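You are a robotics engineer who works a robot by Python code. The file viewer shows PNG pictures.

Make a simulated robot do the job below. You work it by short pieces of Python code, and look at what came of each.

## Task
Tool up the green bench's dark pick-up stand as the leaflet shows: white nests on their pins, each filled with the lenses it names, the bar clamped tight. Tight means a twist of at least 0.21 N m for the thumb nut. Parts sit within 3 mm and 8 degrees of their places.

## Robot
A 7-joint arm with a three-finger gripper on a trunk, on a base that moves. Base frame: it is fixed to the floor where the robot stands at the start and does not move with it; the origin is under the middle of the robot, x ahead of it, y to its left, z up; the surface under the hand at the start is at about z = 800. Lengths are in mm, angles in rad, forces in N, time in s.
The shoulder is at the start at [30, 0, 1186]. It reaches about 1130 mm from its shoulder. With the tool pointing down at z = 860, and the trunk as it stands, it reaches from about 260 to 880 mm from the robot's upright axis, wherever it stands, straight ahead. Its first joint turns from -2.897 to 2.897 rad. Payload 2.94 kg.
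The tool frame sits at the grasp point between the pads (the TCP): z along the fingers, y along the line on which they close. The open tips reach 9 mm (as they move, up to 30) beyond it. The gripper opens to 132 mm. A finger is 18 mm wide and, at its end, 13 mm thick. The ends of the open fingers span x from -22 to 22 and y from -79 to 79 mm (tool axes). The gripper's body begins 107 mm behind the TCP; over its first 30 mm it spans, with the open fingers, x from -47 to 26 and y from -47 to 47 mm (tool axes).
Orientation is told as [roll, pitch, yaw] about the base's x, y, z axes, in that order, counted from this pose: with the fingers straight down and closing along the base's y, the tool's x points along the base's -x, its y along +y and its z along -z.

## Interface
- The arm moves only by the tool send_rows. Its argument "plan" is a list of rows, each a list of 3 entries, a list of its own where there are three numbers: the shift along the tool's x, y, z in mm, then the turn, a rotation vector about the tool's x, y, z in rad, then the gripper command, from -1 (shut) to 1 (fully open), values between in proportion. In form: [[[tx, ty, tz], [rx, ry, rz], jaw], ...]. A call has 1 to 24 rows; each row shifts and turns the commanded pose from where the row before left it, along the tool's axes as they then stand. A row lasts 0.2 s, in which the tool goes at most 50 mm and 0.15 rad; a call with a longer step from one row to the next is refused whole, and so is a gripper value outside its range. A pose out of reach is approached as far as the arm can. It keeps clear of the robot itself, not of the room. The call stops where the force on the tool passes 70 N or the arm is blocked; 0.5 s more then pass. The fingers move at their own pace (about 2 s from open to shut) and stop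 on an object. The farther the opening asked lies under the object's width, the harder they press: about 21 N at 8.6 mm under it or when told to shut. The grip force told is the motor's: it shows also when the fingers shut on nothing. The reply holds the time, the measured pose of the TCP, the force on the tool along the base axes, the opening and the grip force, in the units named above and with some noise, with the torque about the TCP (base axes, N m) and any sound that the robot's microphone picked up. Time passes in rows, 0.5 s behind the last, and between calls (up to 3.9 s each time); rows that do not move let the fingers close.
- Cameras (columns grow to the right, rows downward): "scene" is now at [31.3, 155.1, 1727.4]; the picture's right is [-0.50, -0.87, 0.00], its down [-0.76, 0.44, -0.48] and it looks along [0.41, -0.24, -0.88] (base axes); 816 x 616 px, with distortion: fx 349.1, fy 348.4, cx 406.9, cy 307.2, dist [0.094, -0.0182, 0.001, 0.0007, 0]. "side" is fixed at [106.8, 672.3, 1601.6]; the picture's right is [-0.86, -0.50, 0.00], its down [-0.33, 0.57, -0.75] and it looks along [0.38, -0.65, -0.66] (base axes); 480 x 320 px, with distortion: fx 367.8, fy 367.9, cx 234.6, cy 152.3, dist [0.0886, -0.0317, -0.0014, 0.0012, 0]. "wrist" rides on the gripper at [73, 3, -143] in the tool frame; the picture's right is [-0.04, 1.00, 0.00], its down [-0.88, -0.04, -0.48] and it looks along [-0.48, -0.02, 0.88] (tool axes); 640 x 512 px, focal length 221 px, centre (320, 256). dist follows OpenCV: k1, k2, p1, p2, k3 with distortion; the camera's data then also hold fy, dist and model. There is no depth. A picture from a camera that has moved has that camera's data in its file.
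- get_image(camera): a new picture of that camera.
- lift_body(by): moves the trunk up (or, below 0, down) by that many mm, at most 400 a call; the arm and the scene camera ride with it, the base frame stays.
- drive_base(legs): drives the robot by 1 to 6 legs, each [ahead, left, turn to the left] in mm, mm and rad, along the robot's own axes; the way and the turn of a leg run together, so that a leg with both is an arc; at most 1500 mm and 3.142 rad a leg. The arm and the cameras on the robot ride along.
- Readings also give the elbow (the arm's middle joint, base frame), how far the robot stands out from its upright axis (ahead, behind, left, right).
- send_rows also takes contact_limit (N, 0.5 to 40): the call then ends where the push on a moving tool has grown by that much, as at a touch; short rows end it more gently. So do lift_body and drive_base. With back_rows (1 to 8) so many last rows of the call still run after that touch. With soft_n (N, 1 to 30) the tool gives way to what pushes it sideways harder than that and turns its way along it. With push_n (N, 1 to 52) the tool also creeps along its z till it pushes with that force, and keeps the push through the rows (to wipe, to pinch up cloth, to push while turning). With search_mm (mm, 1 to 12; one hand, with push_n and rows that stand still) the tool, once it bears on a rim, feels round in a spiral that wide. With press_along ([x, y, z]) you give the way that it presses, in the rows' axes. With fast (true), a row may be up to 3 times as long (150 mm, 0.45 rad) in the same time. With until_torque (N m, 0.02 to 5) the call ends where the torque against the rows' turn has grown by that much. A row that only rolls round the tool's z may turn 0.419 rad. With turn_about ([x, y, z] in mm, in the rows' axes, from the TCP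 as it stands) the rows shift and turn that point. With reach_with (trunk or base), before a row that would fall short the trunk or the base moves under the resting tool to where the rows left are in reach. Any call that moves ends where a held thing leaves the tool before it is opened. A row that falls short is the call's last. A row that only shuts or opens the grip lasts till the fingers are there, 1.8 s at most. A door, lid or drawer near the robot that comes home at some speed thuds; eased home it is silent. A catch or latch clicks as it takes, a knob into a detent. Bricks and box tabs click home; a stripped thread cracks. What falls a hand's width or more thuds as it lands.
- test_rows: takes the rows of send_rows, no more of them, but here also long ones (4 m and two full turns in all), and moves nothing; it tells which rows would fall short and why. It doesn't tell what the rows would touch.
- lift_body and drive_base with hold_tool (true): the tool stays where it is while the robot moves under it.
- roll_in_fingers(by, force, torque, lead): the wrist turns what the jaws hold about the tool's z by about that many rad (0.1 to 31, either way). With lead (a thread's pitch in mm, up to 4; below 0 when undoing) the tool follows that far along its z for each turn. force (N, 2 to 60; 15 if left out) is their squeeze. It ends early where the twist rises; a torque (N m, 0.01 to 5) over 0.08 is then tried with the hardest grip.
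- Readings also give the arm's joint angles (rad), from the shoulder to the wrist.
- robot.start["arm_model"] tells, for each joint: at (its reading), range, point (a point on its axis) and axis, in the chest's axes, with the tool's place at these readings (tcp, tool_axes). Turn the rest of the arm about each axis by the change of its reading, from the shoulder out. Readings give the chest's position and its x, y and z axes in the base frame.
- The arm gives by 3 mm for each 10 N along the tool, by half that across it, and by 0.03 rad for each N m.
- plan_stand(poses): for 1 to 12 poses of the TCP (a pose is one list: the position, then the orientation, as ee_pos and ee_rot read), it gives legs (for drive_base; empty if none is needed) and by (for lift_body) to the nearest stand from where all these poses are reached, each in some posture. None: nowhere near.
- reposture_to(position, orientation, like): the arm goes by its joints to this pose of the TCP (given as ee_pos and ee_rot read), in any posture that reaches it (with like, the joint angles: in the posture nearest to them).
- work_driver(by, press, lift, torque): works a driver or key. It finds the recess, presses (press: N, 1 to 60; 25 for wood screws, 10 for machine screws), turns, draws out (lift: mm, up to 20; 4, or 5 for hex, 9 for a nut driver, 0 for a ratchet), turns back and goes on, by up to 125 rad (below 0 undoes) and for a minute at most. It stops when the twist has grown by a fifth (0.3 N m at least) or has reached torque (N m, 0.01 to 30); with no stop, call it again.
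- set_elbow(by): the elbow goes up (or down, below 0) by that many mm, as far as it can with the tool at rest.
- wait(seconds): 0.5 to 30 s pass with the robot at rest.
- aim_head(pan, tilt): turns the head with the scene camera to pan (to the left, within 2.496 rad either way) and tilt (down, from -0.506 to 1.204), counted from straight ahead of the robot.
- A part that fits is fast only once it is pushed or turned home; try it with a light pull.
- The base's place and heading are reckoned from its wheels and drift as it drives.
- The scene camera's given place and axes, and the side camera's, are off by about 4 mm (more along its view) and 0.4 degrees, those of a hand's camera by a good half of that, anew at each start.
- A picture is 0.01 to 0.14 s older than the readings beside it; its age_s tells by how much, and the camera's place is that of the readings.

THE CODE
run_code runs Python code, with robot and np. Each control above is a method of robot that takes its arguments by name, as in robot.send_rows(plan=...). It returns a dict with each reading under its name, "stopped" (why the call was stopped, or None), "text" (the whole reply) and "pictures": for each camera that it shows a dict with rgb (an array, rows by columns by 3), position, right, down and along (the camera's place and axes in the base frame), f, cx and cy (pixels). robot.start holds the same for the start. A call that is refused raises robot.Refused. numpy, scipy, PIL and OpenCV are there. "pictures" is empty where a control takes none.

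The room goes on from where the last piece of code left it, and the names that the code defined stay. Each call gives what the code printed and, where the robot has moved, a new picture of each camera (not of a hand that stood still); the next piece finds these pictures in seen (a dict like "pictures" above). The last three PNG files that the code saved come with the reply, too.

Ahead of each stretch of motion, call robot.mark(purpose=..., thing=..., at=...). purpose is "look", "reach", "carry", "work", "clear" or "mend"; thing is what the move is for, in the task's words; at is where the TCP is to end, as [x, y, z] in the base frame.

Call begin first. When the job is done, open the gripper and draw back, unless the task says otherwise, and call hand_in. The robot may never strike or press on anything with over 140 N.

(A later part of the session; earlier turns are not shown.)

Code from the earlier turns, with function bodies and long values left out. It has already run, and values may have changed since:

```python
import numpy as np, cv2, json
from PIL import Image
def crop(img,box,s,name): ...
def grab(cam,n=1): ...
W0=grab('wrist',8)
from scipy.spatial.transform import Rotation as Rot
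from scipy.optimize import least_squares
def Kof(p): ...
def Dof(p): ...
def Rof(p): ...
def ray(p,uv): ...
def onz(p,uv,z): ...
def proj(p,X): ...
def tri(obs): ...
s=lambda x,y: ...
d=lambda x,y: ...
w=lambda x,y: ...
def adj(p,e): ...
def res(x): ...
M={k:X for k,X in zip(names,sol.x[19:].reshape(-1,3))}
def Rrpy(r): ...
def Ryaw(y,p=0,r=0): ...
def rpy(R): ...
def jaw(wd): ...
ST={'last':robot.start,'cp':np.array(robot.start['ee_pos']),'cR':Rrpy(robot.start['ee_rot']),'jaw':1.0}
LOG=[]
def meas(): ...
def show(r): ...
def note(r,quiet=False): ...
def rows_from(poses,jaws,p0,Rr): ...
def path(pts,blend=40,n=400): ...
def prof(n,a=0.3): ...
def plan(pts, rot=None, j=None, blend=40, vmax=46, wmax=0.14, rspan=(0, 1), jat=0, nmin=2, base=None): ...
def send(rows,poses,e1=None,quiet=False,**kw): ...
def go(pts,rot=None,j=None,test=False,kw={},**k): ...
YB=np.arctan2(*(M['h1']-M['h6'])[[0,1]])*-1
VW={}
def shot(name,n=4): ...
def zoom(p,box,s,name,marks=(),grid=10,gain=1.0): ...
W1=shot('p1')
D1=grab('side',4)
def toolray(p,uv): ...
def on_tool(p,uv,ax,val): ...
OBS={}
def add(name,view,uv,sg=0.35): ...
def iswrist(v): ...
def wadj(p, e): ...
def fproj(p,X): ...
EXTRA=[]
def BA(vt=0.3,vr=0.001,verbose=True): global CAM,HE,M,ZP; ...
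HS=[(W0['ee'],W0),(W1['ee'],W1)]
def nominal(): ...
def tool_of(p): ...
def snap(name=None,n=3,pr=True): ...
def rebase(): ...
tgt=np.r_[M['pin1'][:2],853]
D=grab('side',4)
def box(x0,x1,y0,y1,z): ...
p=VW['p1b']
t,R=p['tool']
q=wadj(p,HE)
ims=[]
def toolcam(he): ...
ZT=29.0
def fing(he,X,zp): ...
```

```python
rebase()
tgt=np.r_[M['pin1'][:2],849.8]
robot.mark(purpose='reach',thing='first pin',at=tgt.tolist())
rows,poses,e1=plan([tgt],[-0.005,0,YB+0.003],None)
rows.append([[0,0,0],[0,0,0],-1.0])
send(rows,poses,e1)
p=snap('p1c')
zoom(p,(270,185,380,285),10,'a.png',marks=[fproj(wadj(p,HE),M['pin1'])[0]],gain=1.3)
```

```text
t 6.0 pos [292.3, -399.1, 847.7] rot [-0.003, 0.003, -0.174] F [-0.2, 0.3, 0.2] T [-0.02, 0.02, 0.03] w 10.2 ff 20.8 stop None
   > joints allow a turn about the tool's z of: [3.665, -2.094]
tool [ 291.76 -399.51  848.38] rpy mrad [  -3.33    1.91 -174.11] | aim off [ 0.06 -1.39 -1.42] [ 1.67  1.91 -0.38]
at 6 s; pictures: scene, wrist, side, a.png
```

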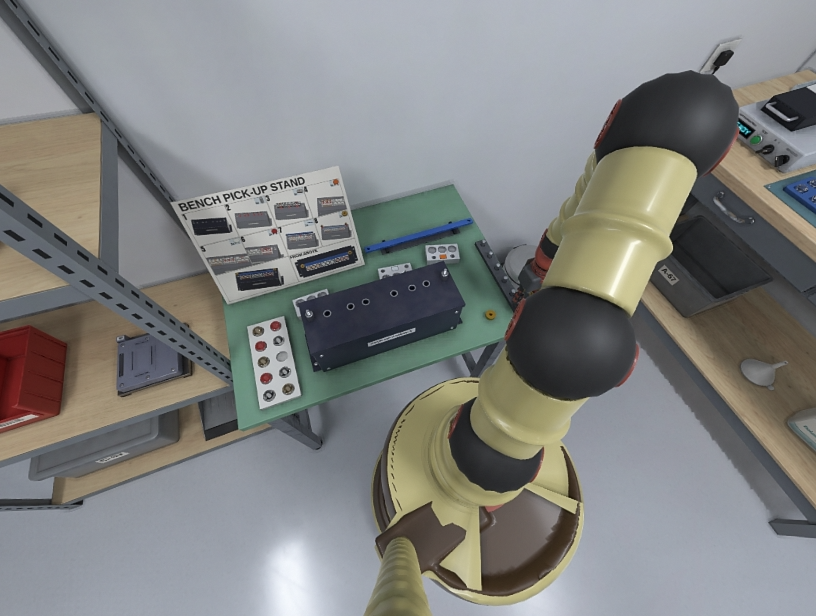

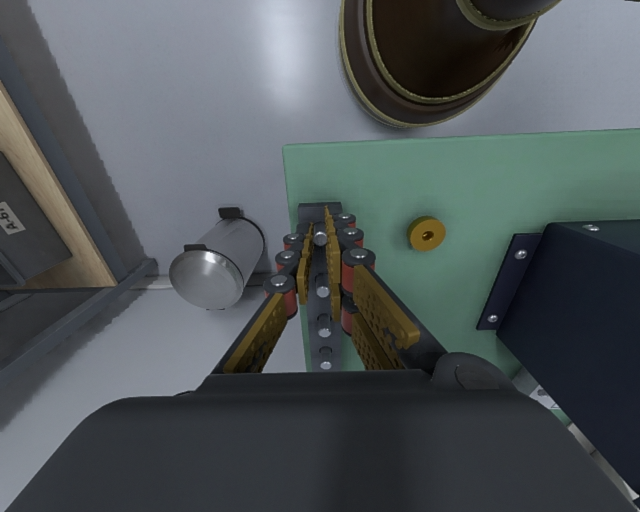

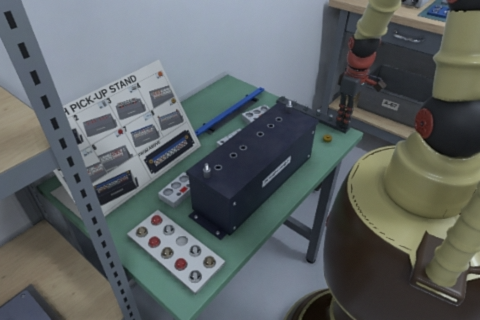

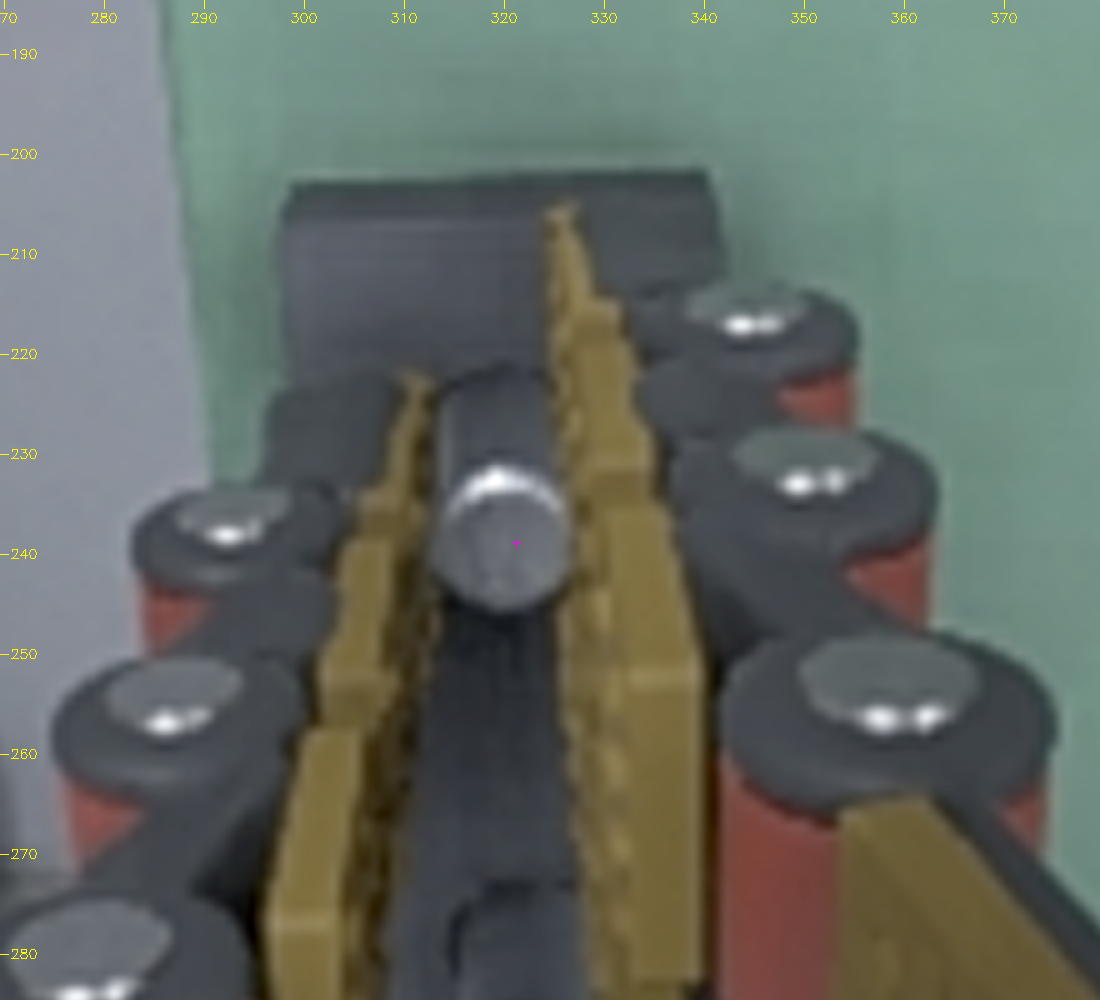

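```python
rebase(); c=ST['cp'].copy()
h=M['h6']; hov=np.r_[h[:2],1020]
robot.mark(purpose='carry',thing='first pin',at=[h[0],h[1],985])
go([c+[0,0,95],[360,-265,1065],np.r_[h[:2],1065],hov],None,None,blend=[55,60,30])
p=snap('h6a')
q=wadj(p,HE)
zoom(p,(270,185,380,285),10,'a.png',marks=[fproj(q,M['h6'])[0]],gain=1.3)
zoom(p,(200,100,640,380),3.2,'b.png',marks=[fproj(q,M['h%d'%i])[0] for i in range(1,7)],gain=1.3,grid=20)
D=grab('side',4)
zoom(D,(240,70,320,140),12,'c.png',gain=1.5)
```

```text
t 10.0 pos [432.2, -151.4, 1020.7] rot [-0.004, 0.003, -0.174] F [-0.8, 0.3, 0.0] T [0.01, -0.01, 0.02] w 10.2 ff 20.6 stop None
   > joints allow a turn about the tool's z of: [3.142, -2.793]
tool [ 433.39 -151.02 1019.74] rpy mrad [  -2.19    2.86 -173.56] | aim off [ 1.05  0.35 -0.26] [2.81 2.86 0.18]
at 10 s; pictures: scene, wrist, side, a.png, b.png, c.png
```

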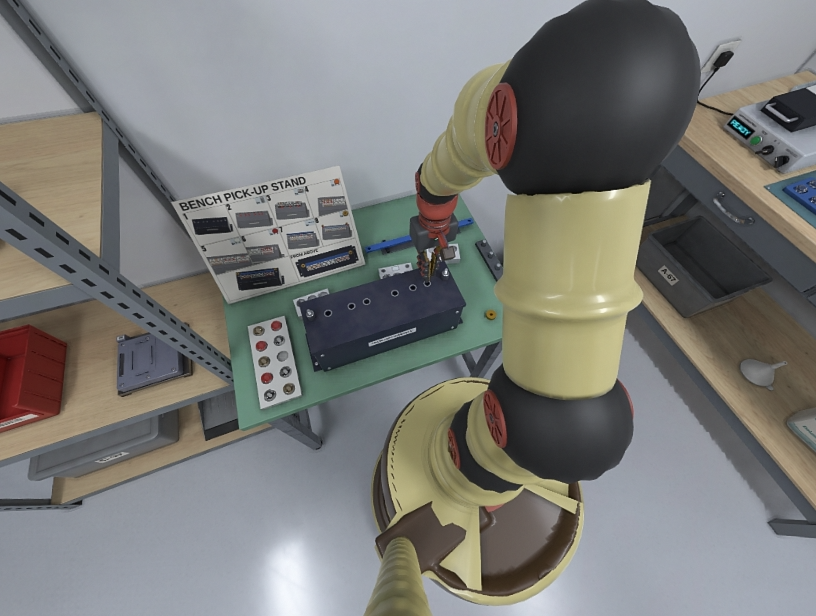

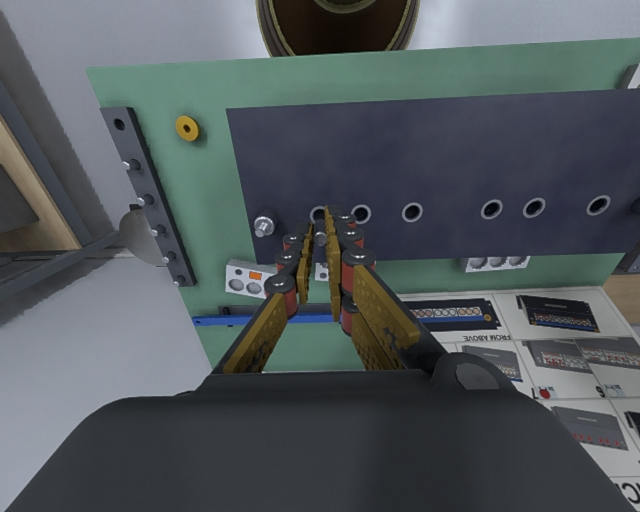

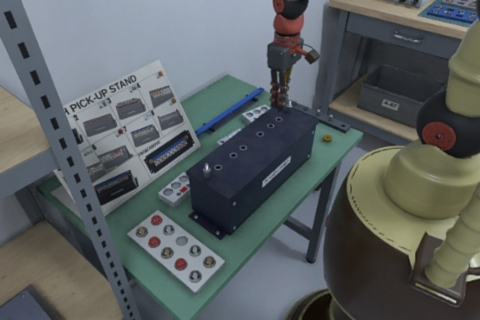

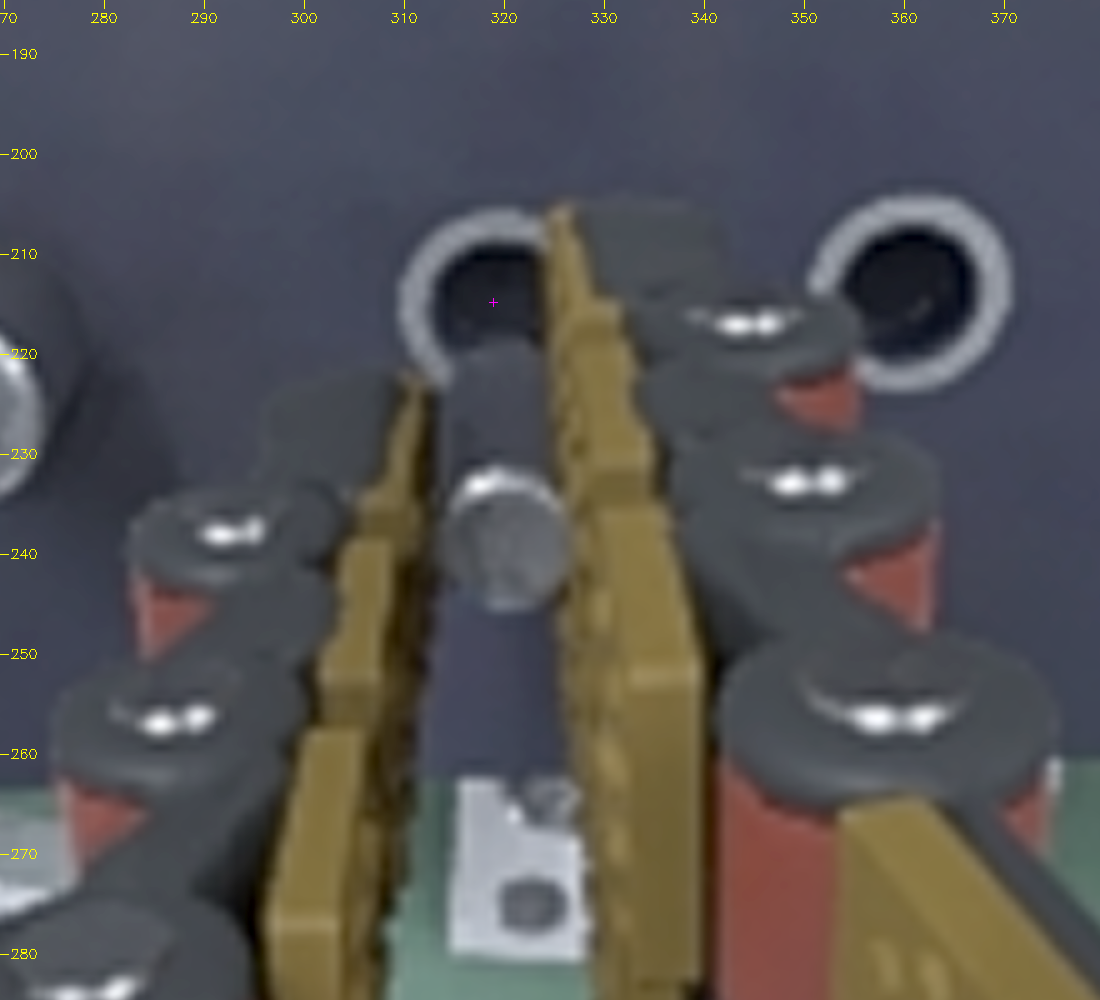

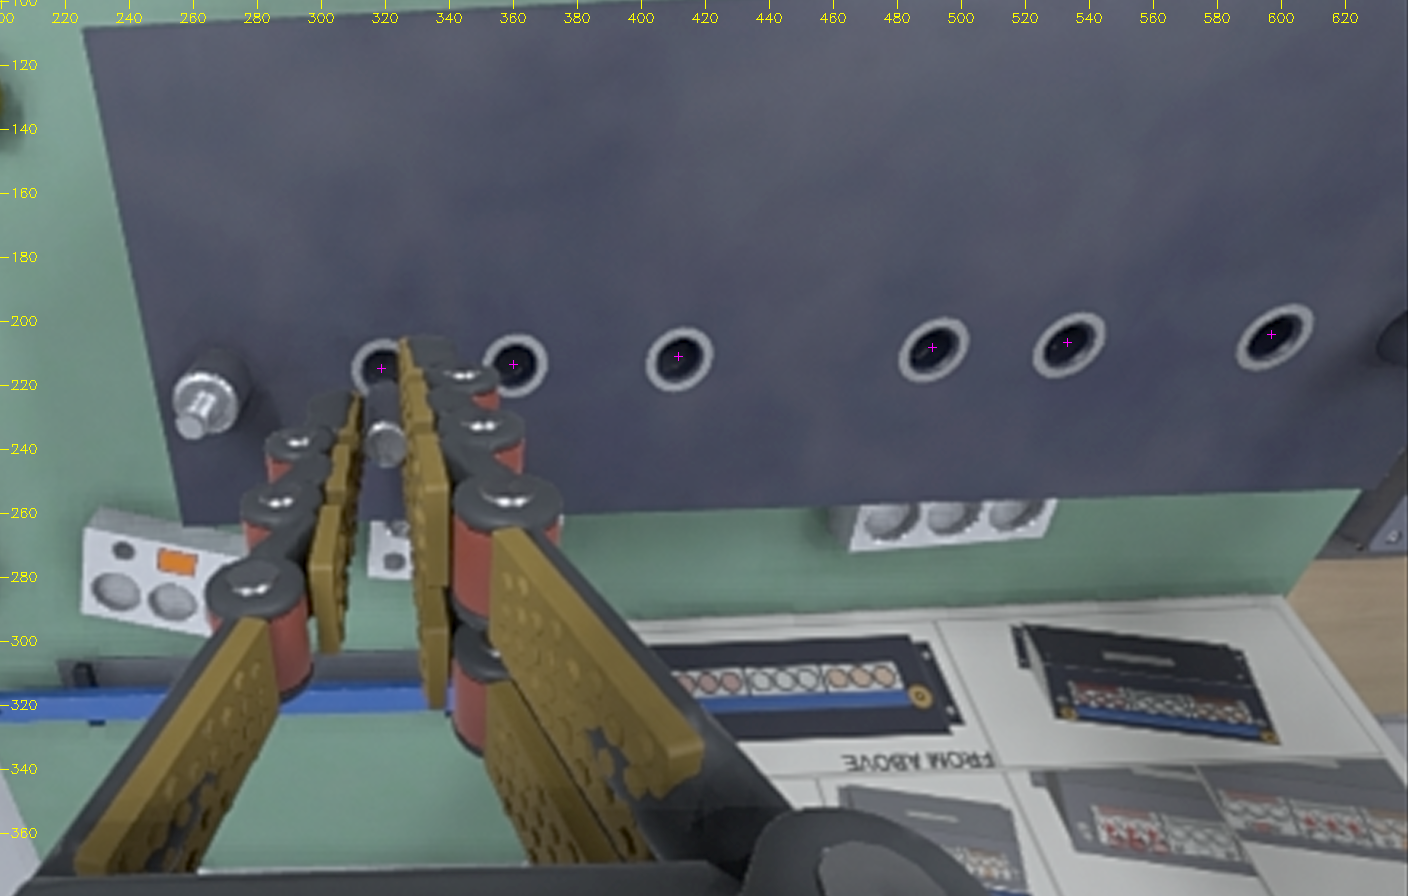

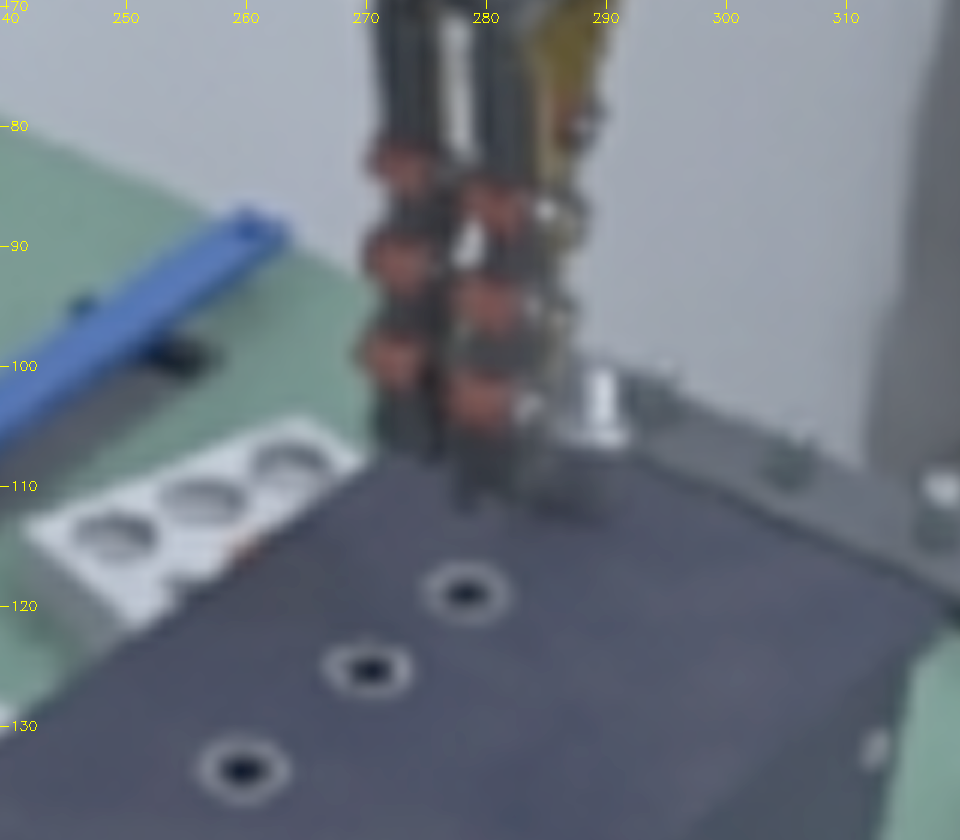

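```python
from scipy.ndimage import map_coordinates,gaussian_filter1d
def camof(v):
    p=VW[v] if isinstance(v,str) else v
    return CAM[v] if (isinstance(v,str) and v in CAM) else wadj(p,HE)
def samp(q,X,img):
    uv=fproj(q,X.reshape(-1,3)); return map_coordinates(img,[uv[:,1],uv[:,0]],order=3,mode='nearest').reshape(X.shape[:-1])
def gray(q): return q['flt'].mean(2)
def fitcirc(q,C,r,pol,win=2.5,img=None,ang=(0,360),fixr=False,it=3,thr=0.35):
    img=gray(q) if img is None else img; C=np.array(C,float).copy()
    th=np.radians(np.linspace(ang[0],ang[1],72,endpoint=False)); e=np.c_[np.cos(th),np.sin(th),0*th]
    for k in range(it):
        rr=r+np.arange(-win,win+.01,0.1); I=samp(q,C+e[:,None,:]*rr[None,:,None],img)
        g=gaussian_filter1d(I,3,axis=1,order=1,mode='nearest')*pol; i=g.argmax(1); gm=g.max(1)
        ok=(i>1)&(i<len(rr)-2)&(gm>thr*np.percentile(gm,85))
        Pt=(C+e*rr[i][:,None])[ok,:2]
        f_=lambda x:np.linalg.norm(Pt-x[:2],axis=1)-(r if fixr else x[2])
        so=least_squares(f_,np.r_[C[:2],r],loss='cauchy',f_scale=0.2); C[:2]=so.x[:2]; r=r if fixr else so.x[2]; win=max(1.2,win*0.7)
    return C,r,int((abs(so.fun)<0.4).sum())
def rect(q,C,hw,hh,s,name=None,yaw=None,marks=(),gain=1.0,circ=()):
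    # view from above on the plane z=C[2]: back of bench is up, left is left
    yaw=YB if yaw is None else yaw; u=np.array([np.cos(yaw),np.sin(yaw),0]); v=np.array([-np.sin(yaw),np.cos(yaw),0]); C=np.array(C,float)
    a=(np.arange(int(2*hw*s))+.5)/s-hw; b=(np.arange(int(2*hh*s))+.5)/s-hh
    X=C-a[None,:,None]*v-b[:,None,None]*u; uv=fproj(q,X.reshape(-1,3)).reshape(len(b),len(a),2).astype(np.float32)
    im=cv2.remap(q['rgb'],uv[...,0],uv[...,1],cv2.INTER_CUBIC)
    if gain!=1: im=(255*(im/255.)**(1/gain)).astype(np.uint8)
    T=lambda P_:(int(round((hw-(np.array(P_)-C)@v)*s-.5)),int(round((hh-(np.array(P_)-C)@u)*s-.5)))
    for m in marks:
        m=np.array(m)
        if m.ndim==1: cv2.drawMarker(im,T(m),(255,0,255),cv2.MARKER_CROSS,9,1)
        else: cv2.polylines(im,[np.array([T(k) for k in m])],True,(255,0,255),1,cv2.LINE_AA)
    for c_,r_ in circ: cv2.circle(im,T(c_),int(round(r_*s)),(255,0,255),1,cv2.LINE_AA)
    if name: Image.fromarray(im).save(name)
    return im
q=camof('h6a')
for i in range(1,7):
    C,r_,n=fitcirc(q,M['h%d'%i],9.8,-1); C2,r2,n2=fitcirc(q,M['h%d'%i],6.6,1,win=2)
    print(i,C,round(r_,2),n,'|',C2,round(r2,2),n2)
    add('h%d'%i,'h6a',fproj(q,C)[0],0.15 if n>55 else 0.3)
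q0=camof('w0')
for i in range(1,5):
    C,r_,n=fitcirc(q0,M['h%d'%i],9.8,-1); print(i,C,round(r_,2),n); add('h%d'%i,'w0',fproj(q0,C)[0],0.15)
zoom(VW['h6a'],(80,55,300,310),5,'a.png',marks=[fproj(q,M[k])[0] for k in M if k.startswith(('pin','strip','top','nut','bench','studR','orange'))],gain=1.2)
zoom(VW['h6a'],(400,280,640,480),6,'b.png',gain=1.1,grid=20)
```

```text
1 [480.07 111.6  950.56] 9.86 71 | [480.21 111.72 950.56] 7.21 64
2 [469.59  52.31 950.52] 9.89 72 | [469.66  52.46 950.52] 7.19 67
3 [462.46  12.76 950.58] 9.86 72 | [462.67  12.93 950.58] 7.26 69
4 [449.11 -62.23 950.55] 9.87 72 | [449.24 -62.18 950.55] 7.19 72
5 [ 440.29 -111.42  950.56] 9.86 58 | [ 440.4  -111.48  950.56] 7.11 61
6 [ 433.08 -151.09  950.58] 9.62 41 | [ 432.74 -151.5   950.58] 6.44 37
1 [479.14 111.   950.56] 10.15 53
2 [468.96  51.85 950.52] 10.12 64
3 [461.72  12.45 950.58] 10.08 66
4 [448.06 -62.36 950.55] 10.01 66
at 10 s; pictures: a.png, b.png
```

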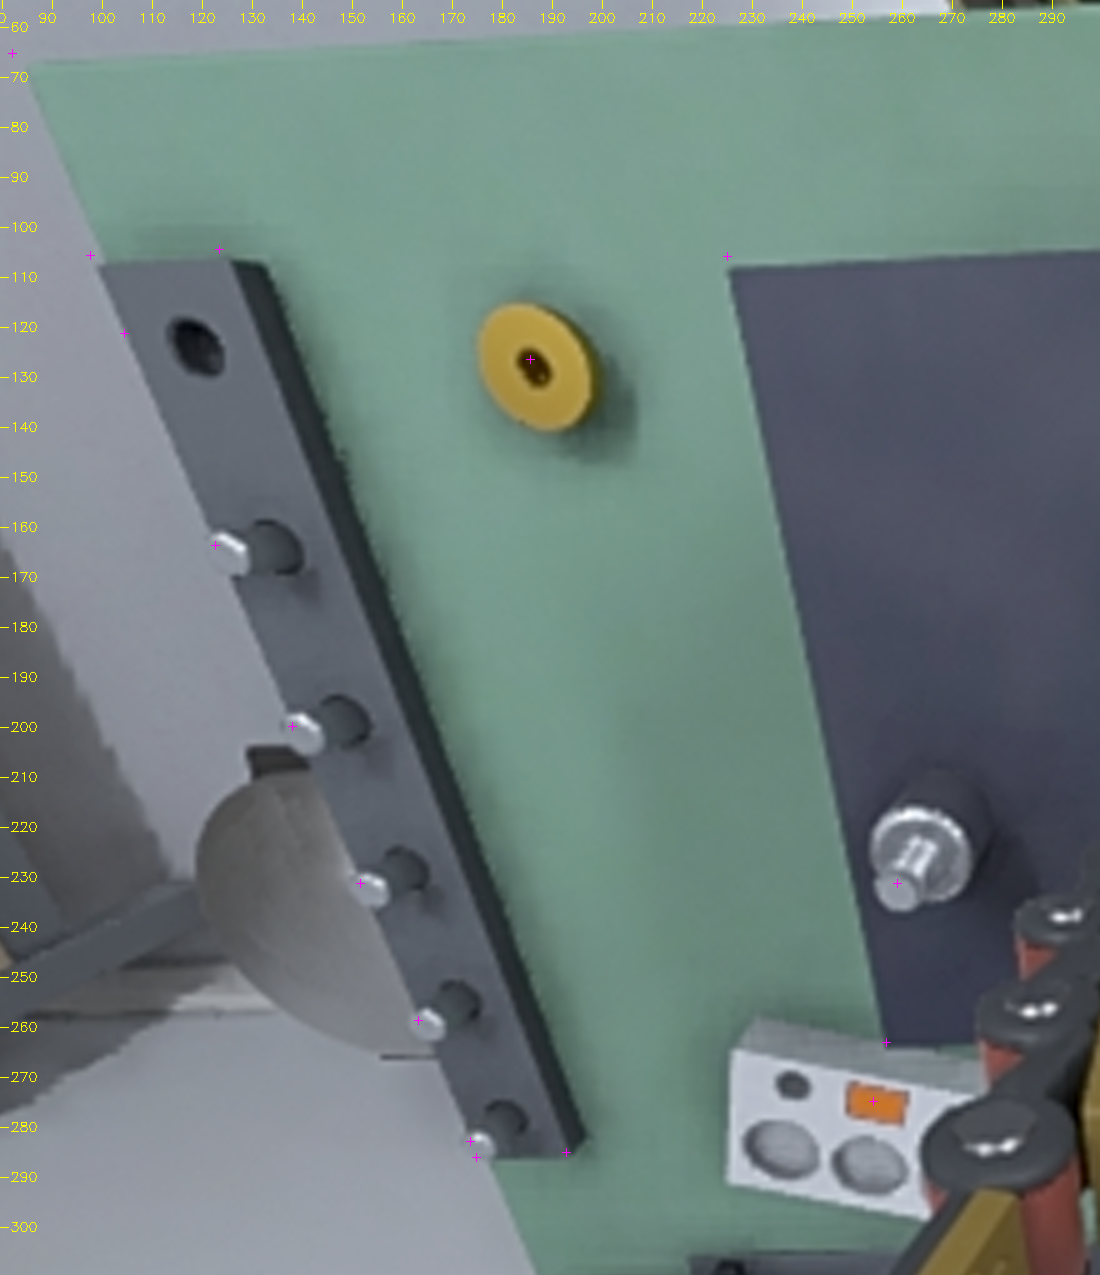

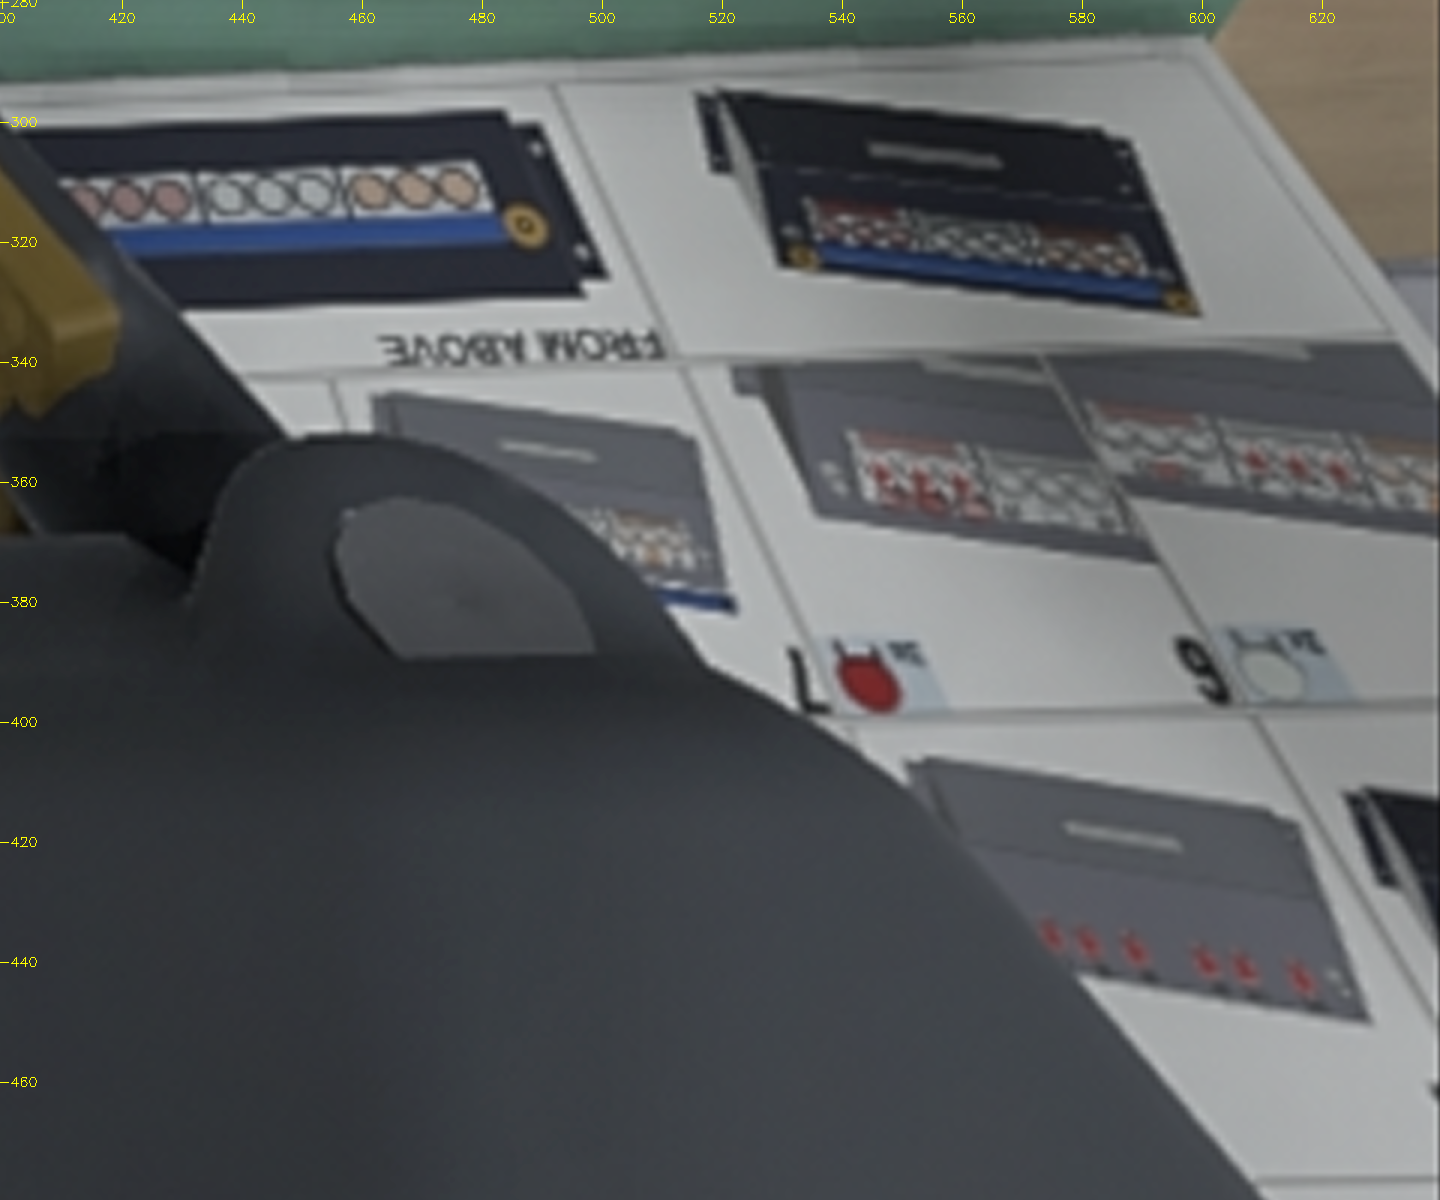

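```python
v='h6a'
add('benchNR',v,(84.7,67.6),.7); add('stripNR',v,(99.4,107.8),.6); add('stripNL',v,(125.8,106.4),.5); add('nut',v,(186.4,128.1),.3)
add('topNR',v,(225.6,108.2),.4); add('topFR',v,(257,264),.5); add('orangeTag',v,(254.9,275.4),.3)
for k,uv in zip(range(2,7),[(125,165.3),(139.8,201.4),(153.2,232.5),(165,259.6),(175.5,283.6)]): add('pin%d'%k,v,uv,.5)
add('studR',v,(259,232.7),.3); add('leafBL',v,(600.5,285.7),.6); add('leafBL','S0',(165+445/7-.5,155+1043/7-.5),.5)
add('topFL',v,(625,252.7),.8)
del OBS['h6']['h6a']; 
C,r_,n=fitcirc(camof(v),M['h6'],9.87,-1,fixr=True); print(C,n); add('h6',v,fproj(camof(v),C)[0],0.3)
BA()
print(toolcam(HE)['position'], fing(HE,0,0)*.8)
for k in ['pin%d'%i for i in range(1,7)]+['h%d'%i for i in range(1,7)]+['studR','studL','nut']: print(k,M[k])
Hh=np.array([M['h%d'%i] for i in range(1,7)]); print(np.linalg.norm(np.diff(Hh,axis=0),axis=1))
def intool(uv,z):
    o,d_=ray(toolcam(HE),uv); return o+d_*(z-o[2])/d_[2]
zt=VW['p1c']['tool'][0][2]-ZP['pins']; print('pin top in tool',intool((320.2,238.9),zt))
print('pin foot near edge',[intool((319.5,218.6),zt+L) for L in (30,32,34,36)])
```

```text
[ 433.28 -150.87  950.58] 37
cost 29.7 dof 163 HE [0.39 2.13 3.83] [-0.13 -0.21  0.01] sd [0.44 0.49 2.13] [0.09 0.09 0.09]
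{'stand': (950.1, 2.1), 'pins': (833.9, 2.1), 'strip': (813.4, 2.2), 'bench': (799.6, 2.5)}
  D0 [ 0.64 -0.81 -0.55] [ 0.13  0.15 -0.29] rms 0.25 []
  S0 [ 0.03 -3.22 -0.14] [-0.69  0.19 -0.3 ] rms 0.17 []
  h6a [-0.17 -0.07  0.06] [-0.03  0.04 -0.07] rms 0.36 []
  p1 [0.14 0.07 0.09] [ 0.01 -0.01  0.03] rms 0.11 []
  p1b [-0.06  0.02 -0.27] [ 0.01  0.04 -0.  ] rms 0.18 []
  w0 [0.08 0.   0.11] [ 0.01 -0.07  0.03] rms 0.21 []
[  69.04    3.8  -140.21] [ 0.53  0.15 -0.35 -0.05  0.57  0.65 -0.73 -0.45]
pin1 [ 292.13 -398.25  833.91]
pin2 [ 341.34 -407.19  833.85]
pin3 [ 390.39 -416.19  834.05]
pin4 [ 439.46 -425.13  833.97]
pin5 [ 488.38 -434.08  833.88]
pin6 [ 537.53 -443.03  833.82]
h1 [480.57 110.59 950.19]
h2 [470.06  51.68 950.03]
h3 [462.79  12.25 950.08]
h4 [449.11 -62.62 950.12]
h5 [ 440.15 -111.75  950.07]
h6 [ 432.98 -151.22  950.1 ]
studR [ 424.13 -200.8   989.06]
studL [486.96 148.51 989.11]
nut [ 316.56 -310.92  814.95]
[59.84 40.1  76.11 49.95 40.11]
pin top in tool [-0.47  0.83 14.47]
pin foot near edge [array([ 5.42,  0.5 , 44.47]), array([ 4.73,  0.46, 46.47]), array([ 4.04,  0.42, 48.47]), array([ 3.35,  0.39, 50.47])]
at 10 s; pictures: none, as the robot has not moved
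```

```python
YB=float(-np.arctan2(*(M['h1']-M['h6'])[[0,1]])); U=np.array([np.cos(YB),np.sin(YB),0]); V=np.array([-np.sin(YB),np.cos(YB),0]); print(YB)
def line(pts,steps,j=None,rot=None):
    # straight stretches cut in rows no longer than the given step; keeps (or ends at) rot
    p0,Rr=ST['cp'],ST['cR']; poses=[]; a=p0
    R1=Rr if rot is None else Rrpy(rot)
    for k,(b,st) in enumerate(zip(pts,steps)):
        b=np.array(b,float); n=max(1,int(np.ceil(np.linalg.norm(b-a)/st)))
        for i in range(1,n+1):
            Ri=R1 if k else Rot.from_rotvec(Rot.from_matrix(R1@Rr.T).as_rotvec()*i/n).as_matrix()@Rr
            poses.append((a+(b-a)*i/n,Ri))
        a=b
    return rows_from(poses,[ST['jaw'] if j is None else j]*len(poses),p0,Rr),poses
rebase(); t,R=ST['tool']
xy=(M['h6']-R@np.array([-0.55,0.65,48.5]))[:2]
rows,poses=line([np.r_[xy,1003],np.r_[xy,980]],[6,3])
r=send(rows,poses,contact_limit=6)
p=snap('h6b'); q=wadj(p,HE)
zoom(p,(270,185,380,285),10,'a.png',marks=[fproj(q,M['h6'])[0],fproj(q,M['h5'])[0]],gain=1.3)
```

```text
-0.17981530104805743
t 12.8 pos [431.2, -152.3, 984.5] rot [-0.004, 0.003, -0.174] F [0.0, 0.1, 1.1] T [0.03, 0.01, -0.01] w 10.2 ff 20.9 stop stopped in row 11: the force on the tool changed by as much as was asked; the commanded pose now lies on the row's line, as far along as the tool got
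   > joints allow a turn about the tool's z of: [3.142, -2.793]
   > stopped in row 11: the force on the tool changed by as much as was asked; the commanded pose now lies on the row's line, as far along as the tool got
tool [ 431.22 -152.45  983.87] rpy mrad [  -3.39    2.93 -175.04] | aim off [ 0.02 -0.15 -0.63] [ 0.61 -0.07 -1.04]
at 13 s; pictures: scene, wrist, side, a.png
```

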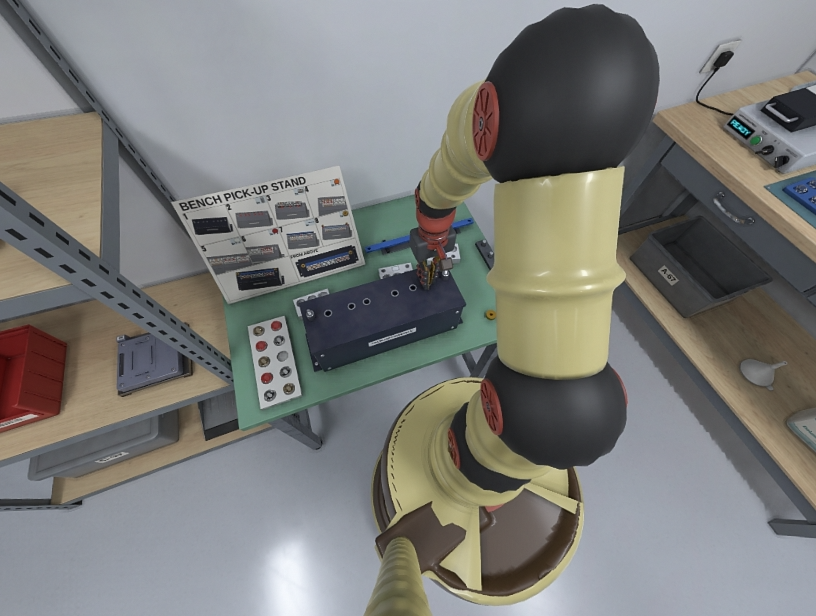

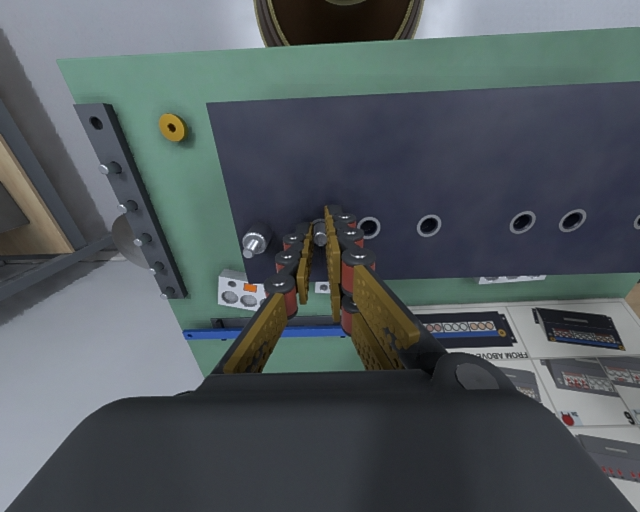

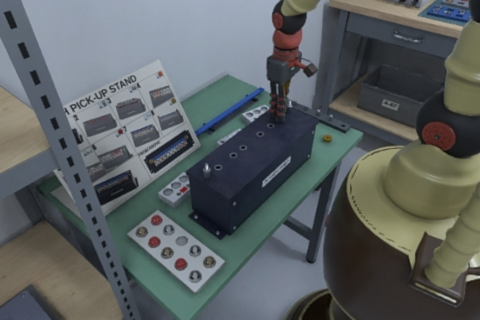

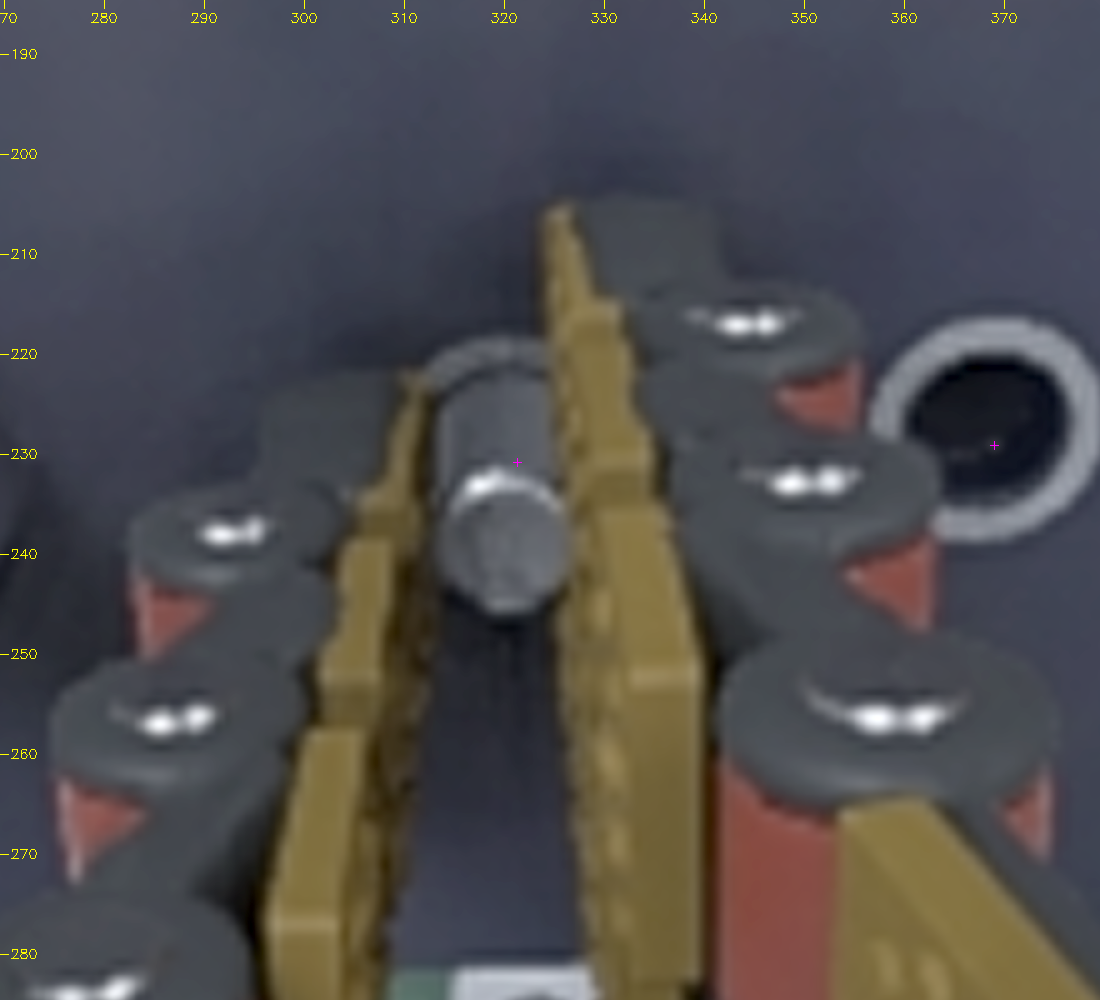

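```python
ST['cR']=poses[-1][1]
q=camof('h6b')
for i in range(2,6):
    C,r_,n=fitcirc(q,M['h%d'%i],9.87,-1); print(i,C-M['h%d'%i],round(r_,2),n)
p2=snap(); print(p2['position'],VW['h6b']['position'],p2['age_s'])
for (t_,R_),p_ in HS: print(R_.T@(p_['position']-t_),Rot.from_matrix((Rof(p_)@R_).T@nominal()[1]).as_rotvec()*1000)
for l in LOG: print(l['robot x, y, heading'],l['chest position'],l['chest axes'][2],l['joint angles'])
```

```text
2 [-1.33 -0.36  0.  ] 9.87 72
3 [-1.3  -0.42  0.  ] 9.87 72
4 [-1.29 -0.51  0.  ] 9.87 72
5 [-1.3  -0.61  0.  ] 9.89 59
tool [ 431.22 -152.45  983.87] rpy mrad [  -3.39    2.93 -175.04] | aim off [ 0.02 -0.15 -0.63] [ 1.61  2.93 -1.3 ]
[ 360.7 -135.9 1126.5] [ 360.7 -135.9 1126.5] 0.014
[  74.14    3.83 -141.53] [-1.19  0.36  1.05]
[  72.44    3.23 -142.53] [ 1.27  0.73 -0.57]
[  71.87    3.87 -143.73] [ 1.32  0.16 -0.89]
[  73.64    3.05 -143.39] [ 0.9  -1.04  0.02]
[  71.67    3.87 -141.6 ] [-1.69 -0.13 -0.65]
[  72.7     3.38 -141.8 ] [-0.61 -0.06  1.04]
[1.3, -0.9, 0.001] [3.0, -1.8, 1183.9] [0.0025, -0.0021, 1.0] [0.997, 0.199, 0.574, 1.854, 0.009, 0.515, -0.826]
[1.3, -0.9, 0.001] [4.0, -2.6, 1186.7] [0.0027, -0.0026, 1.0] [1.0, 0.325, 0.641, 1.792, 0.01, 0.384, -0.831]
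[1.3, -0.9, 0.001] [4.0, -2.4, 1186.7] [0.0027, -0.0025, 1.0] [0.991, 0.339, 0.644, 1.782, -0.009, 0.375, -0.808]
[1.3, -0.9, 0.001] [3.3, 1.0, 1185.2] [0.0033, -0.0002, 1.0] [0.36, -0.023, 0.511, 1.979, -0.003, 0.672, -0.182]
[1.3, -0.9, 0.001] [3.3, 1.1, 1185.1] [0.0034, -0.0001, 1.0] [0.361, 0.023, 0.555, 1.974, -0.003, 0.59, -0.183]
at 13 s; pictures: none, as the robot has not moved
```

```python
def send(rows,poses,e1=None,quiet=False,**kw):
    r=None
    for i in range(0,len(rows),24):
        start=ST['cp'] if i==0 else poses[i-1][0]
        r=note(robot.send_rows(plan=rows[i:i+24],**kw),quiet)
        ST['jaw']=rows[min(i+23,len(rows)-1)][2]
        if r['stopped']:
            m,_=meas(); P_=np.array([start]+[a[0] for a in poses[i:i+24]]); best=None
            for k in range(len(P_)-1):
                dd=P_[k+1]-P_[k]; u_=np.clip((m-P_[k])@dd/max(dd@dd,1e-9),0,1); c_=P_[k]+u_*dd
                if best is None or np.linalg.norm(c_-m)<best[0]: best=(np.linalg.norm(c_-m),c_,poses[i+k][1])
            ST['cp'],ST['cR']=best[1],best[2]; return r
    ST['cp'],ST['cR']=poses[-1]
    if e1 is not None: ST['yaw']=e1[2]
    return r
def show(r):
    print('t',r['time'],'pos',r['ee_pos'],'rot',r['ee_rot'],'F',r['force'],'T',r['wrist_torque'],'w',r['width'],'ff',r['finger_force'],'STOP' if r['stopped'] else '')
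    known=('time','ee_pos','ee_rot','force:','wrist_torque','width','finger_force','joint angles','elbow','trunk travel','robot x','stands out','chest','head pan','joints allow')
    for l in r['text'].split('\n'):
        if not l.startswith(known): print('   >',l)
def blend_in(g=0.4):
    ST['cp']=ST['cp']+g*((ST['tool'][0]+meas()[0])/2-ST['cp'])
def grip_row(j): return [[0,0,0],[0,0,0],float(j)]
def release_and_go(jopen,pts,rot=None,j=None,at=None,thing='',nxt='',**k):
    # open in place, then flow on to the next grasp in the same call
    robot.mark(purpose='clear',thing=thing,at=[float(a) for a in ST['cp']])
    send([grip_row(jopen)],[(ST['cp'],ST['cR'])])
    robot.mark(purpose='reach',thing=nxt,at=[float(a) for a in (pts[-1] if at is None else at)])
    return go(pts,rot,j,**k)
ST['cp']=np.r_[xy,984.2]
for i in range(2,6):
    C,r_,n=fitcirc(camof('h6b'),M['h%d'%i],9.87,-1); add('h%d'%i,'h6b',fproj(camof('h6b'),C)[0],0.15)
c=ST['cp'].copy(); P2=M['pin2']; GZ=848.6
release_and_go(jaw(26),[c+[0,0,62],[P2[0]+30,-300,1046],np.r_[P2[:2],985],np.r_[P2[:2],GZ]],None,None,thing='first pin',nxt='second pin',blend=[30,60,60])
p=snap('p2'); q=wadj(p,HE)
zoom(p,(270,165,380,335),7,'a.png',marks=[fproj(q,M['pin%d'%i])[0] for i in (2,3,4)],gain=1.3)
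S=grab('scene',3); zoom(S,(380,250,470,310),12,'b.png',gain=1.4)
```

```text
t 13.8 pos [431.2, -152.0, 984.0] rot [-0.004, 0.003, -0.174] F [0.0, 0.0, 0.8] T [-0.02, -0.02, 0.0] w 26.1 ff 0.0 
   > mean force: [0.04, -0.13, 0.52]
t 17.6 pos [341.6, -408.0, 847.4] rot [-0.003, 0.001, -0.174] F [1.3, 0.1, 0.0] T [0.0, 0.0, -0.02] w 26.1 ff 0.0 
tool [ 340.34 -407.63  847.24] rpy mrad [  -3.83    1.01 -172.33] | aim off [-1.   -0.44 -1.36] [1.17 1.01 1.41]
at 18 s; pictures: scene, wrist, side, a.png, b.png
```

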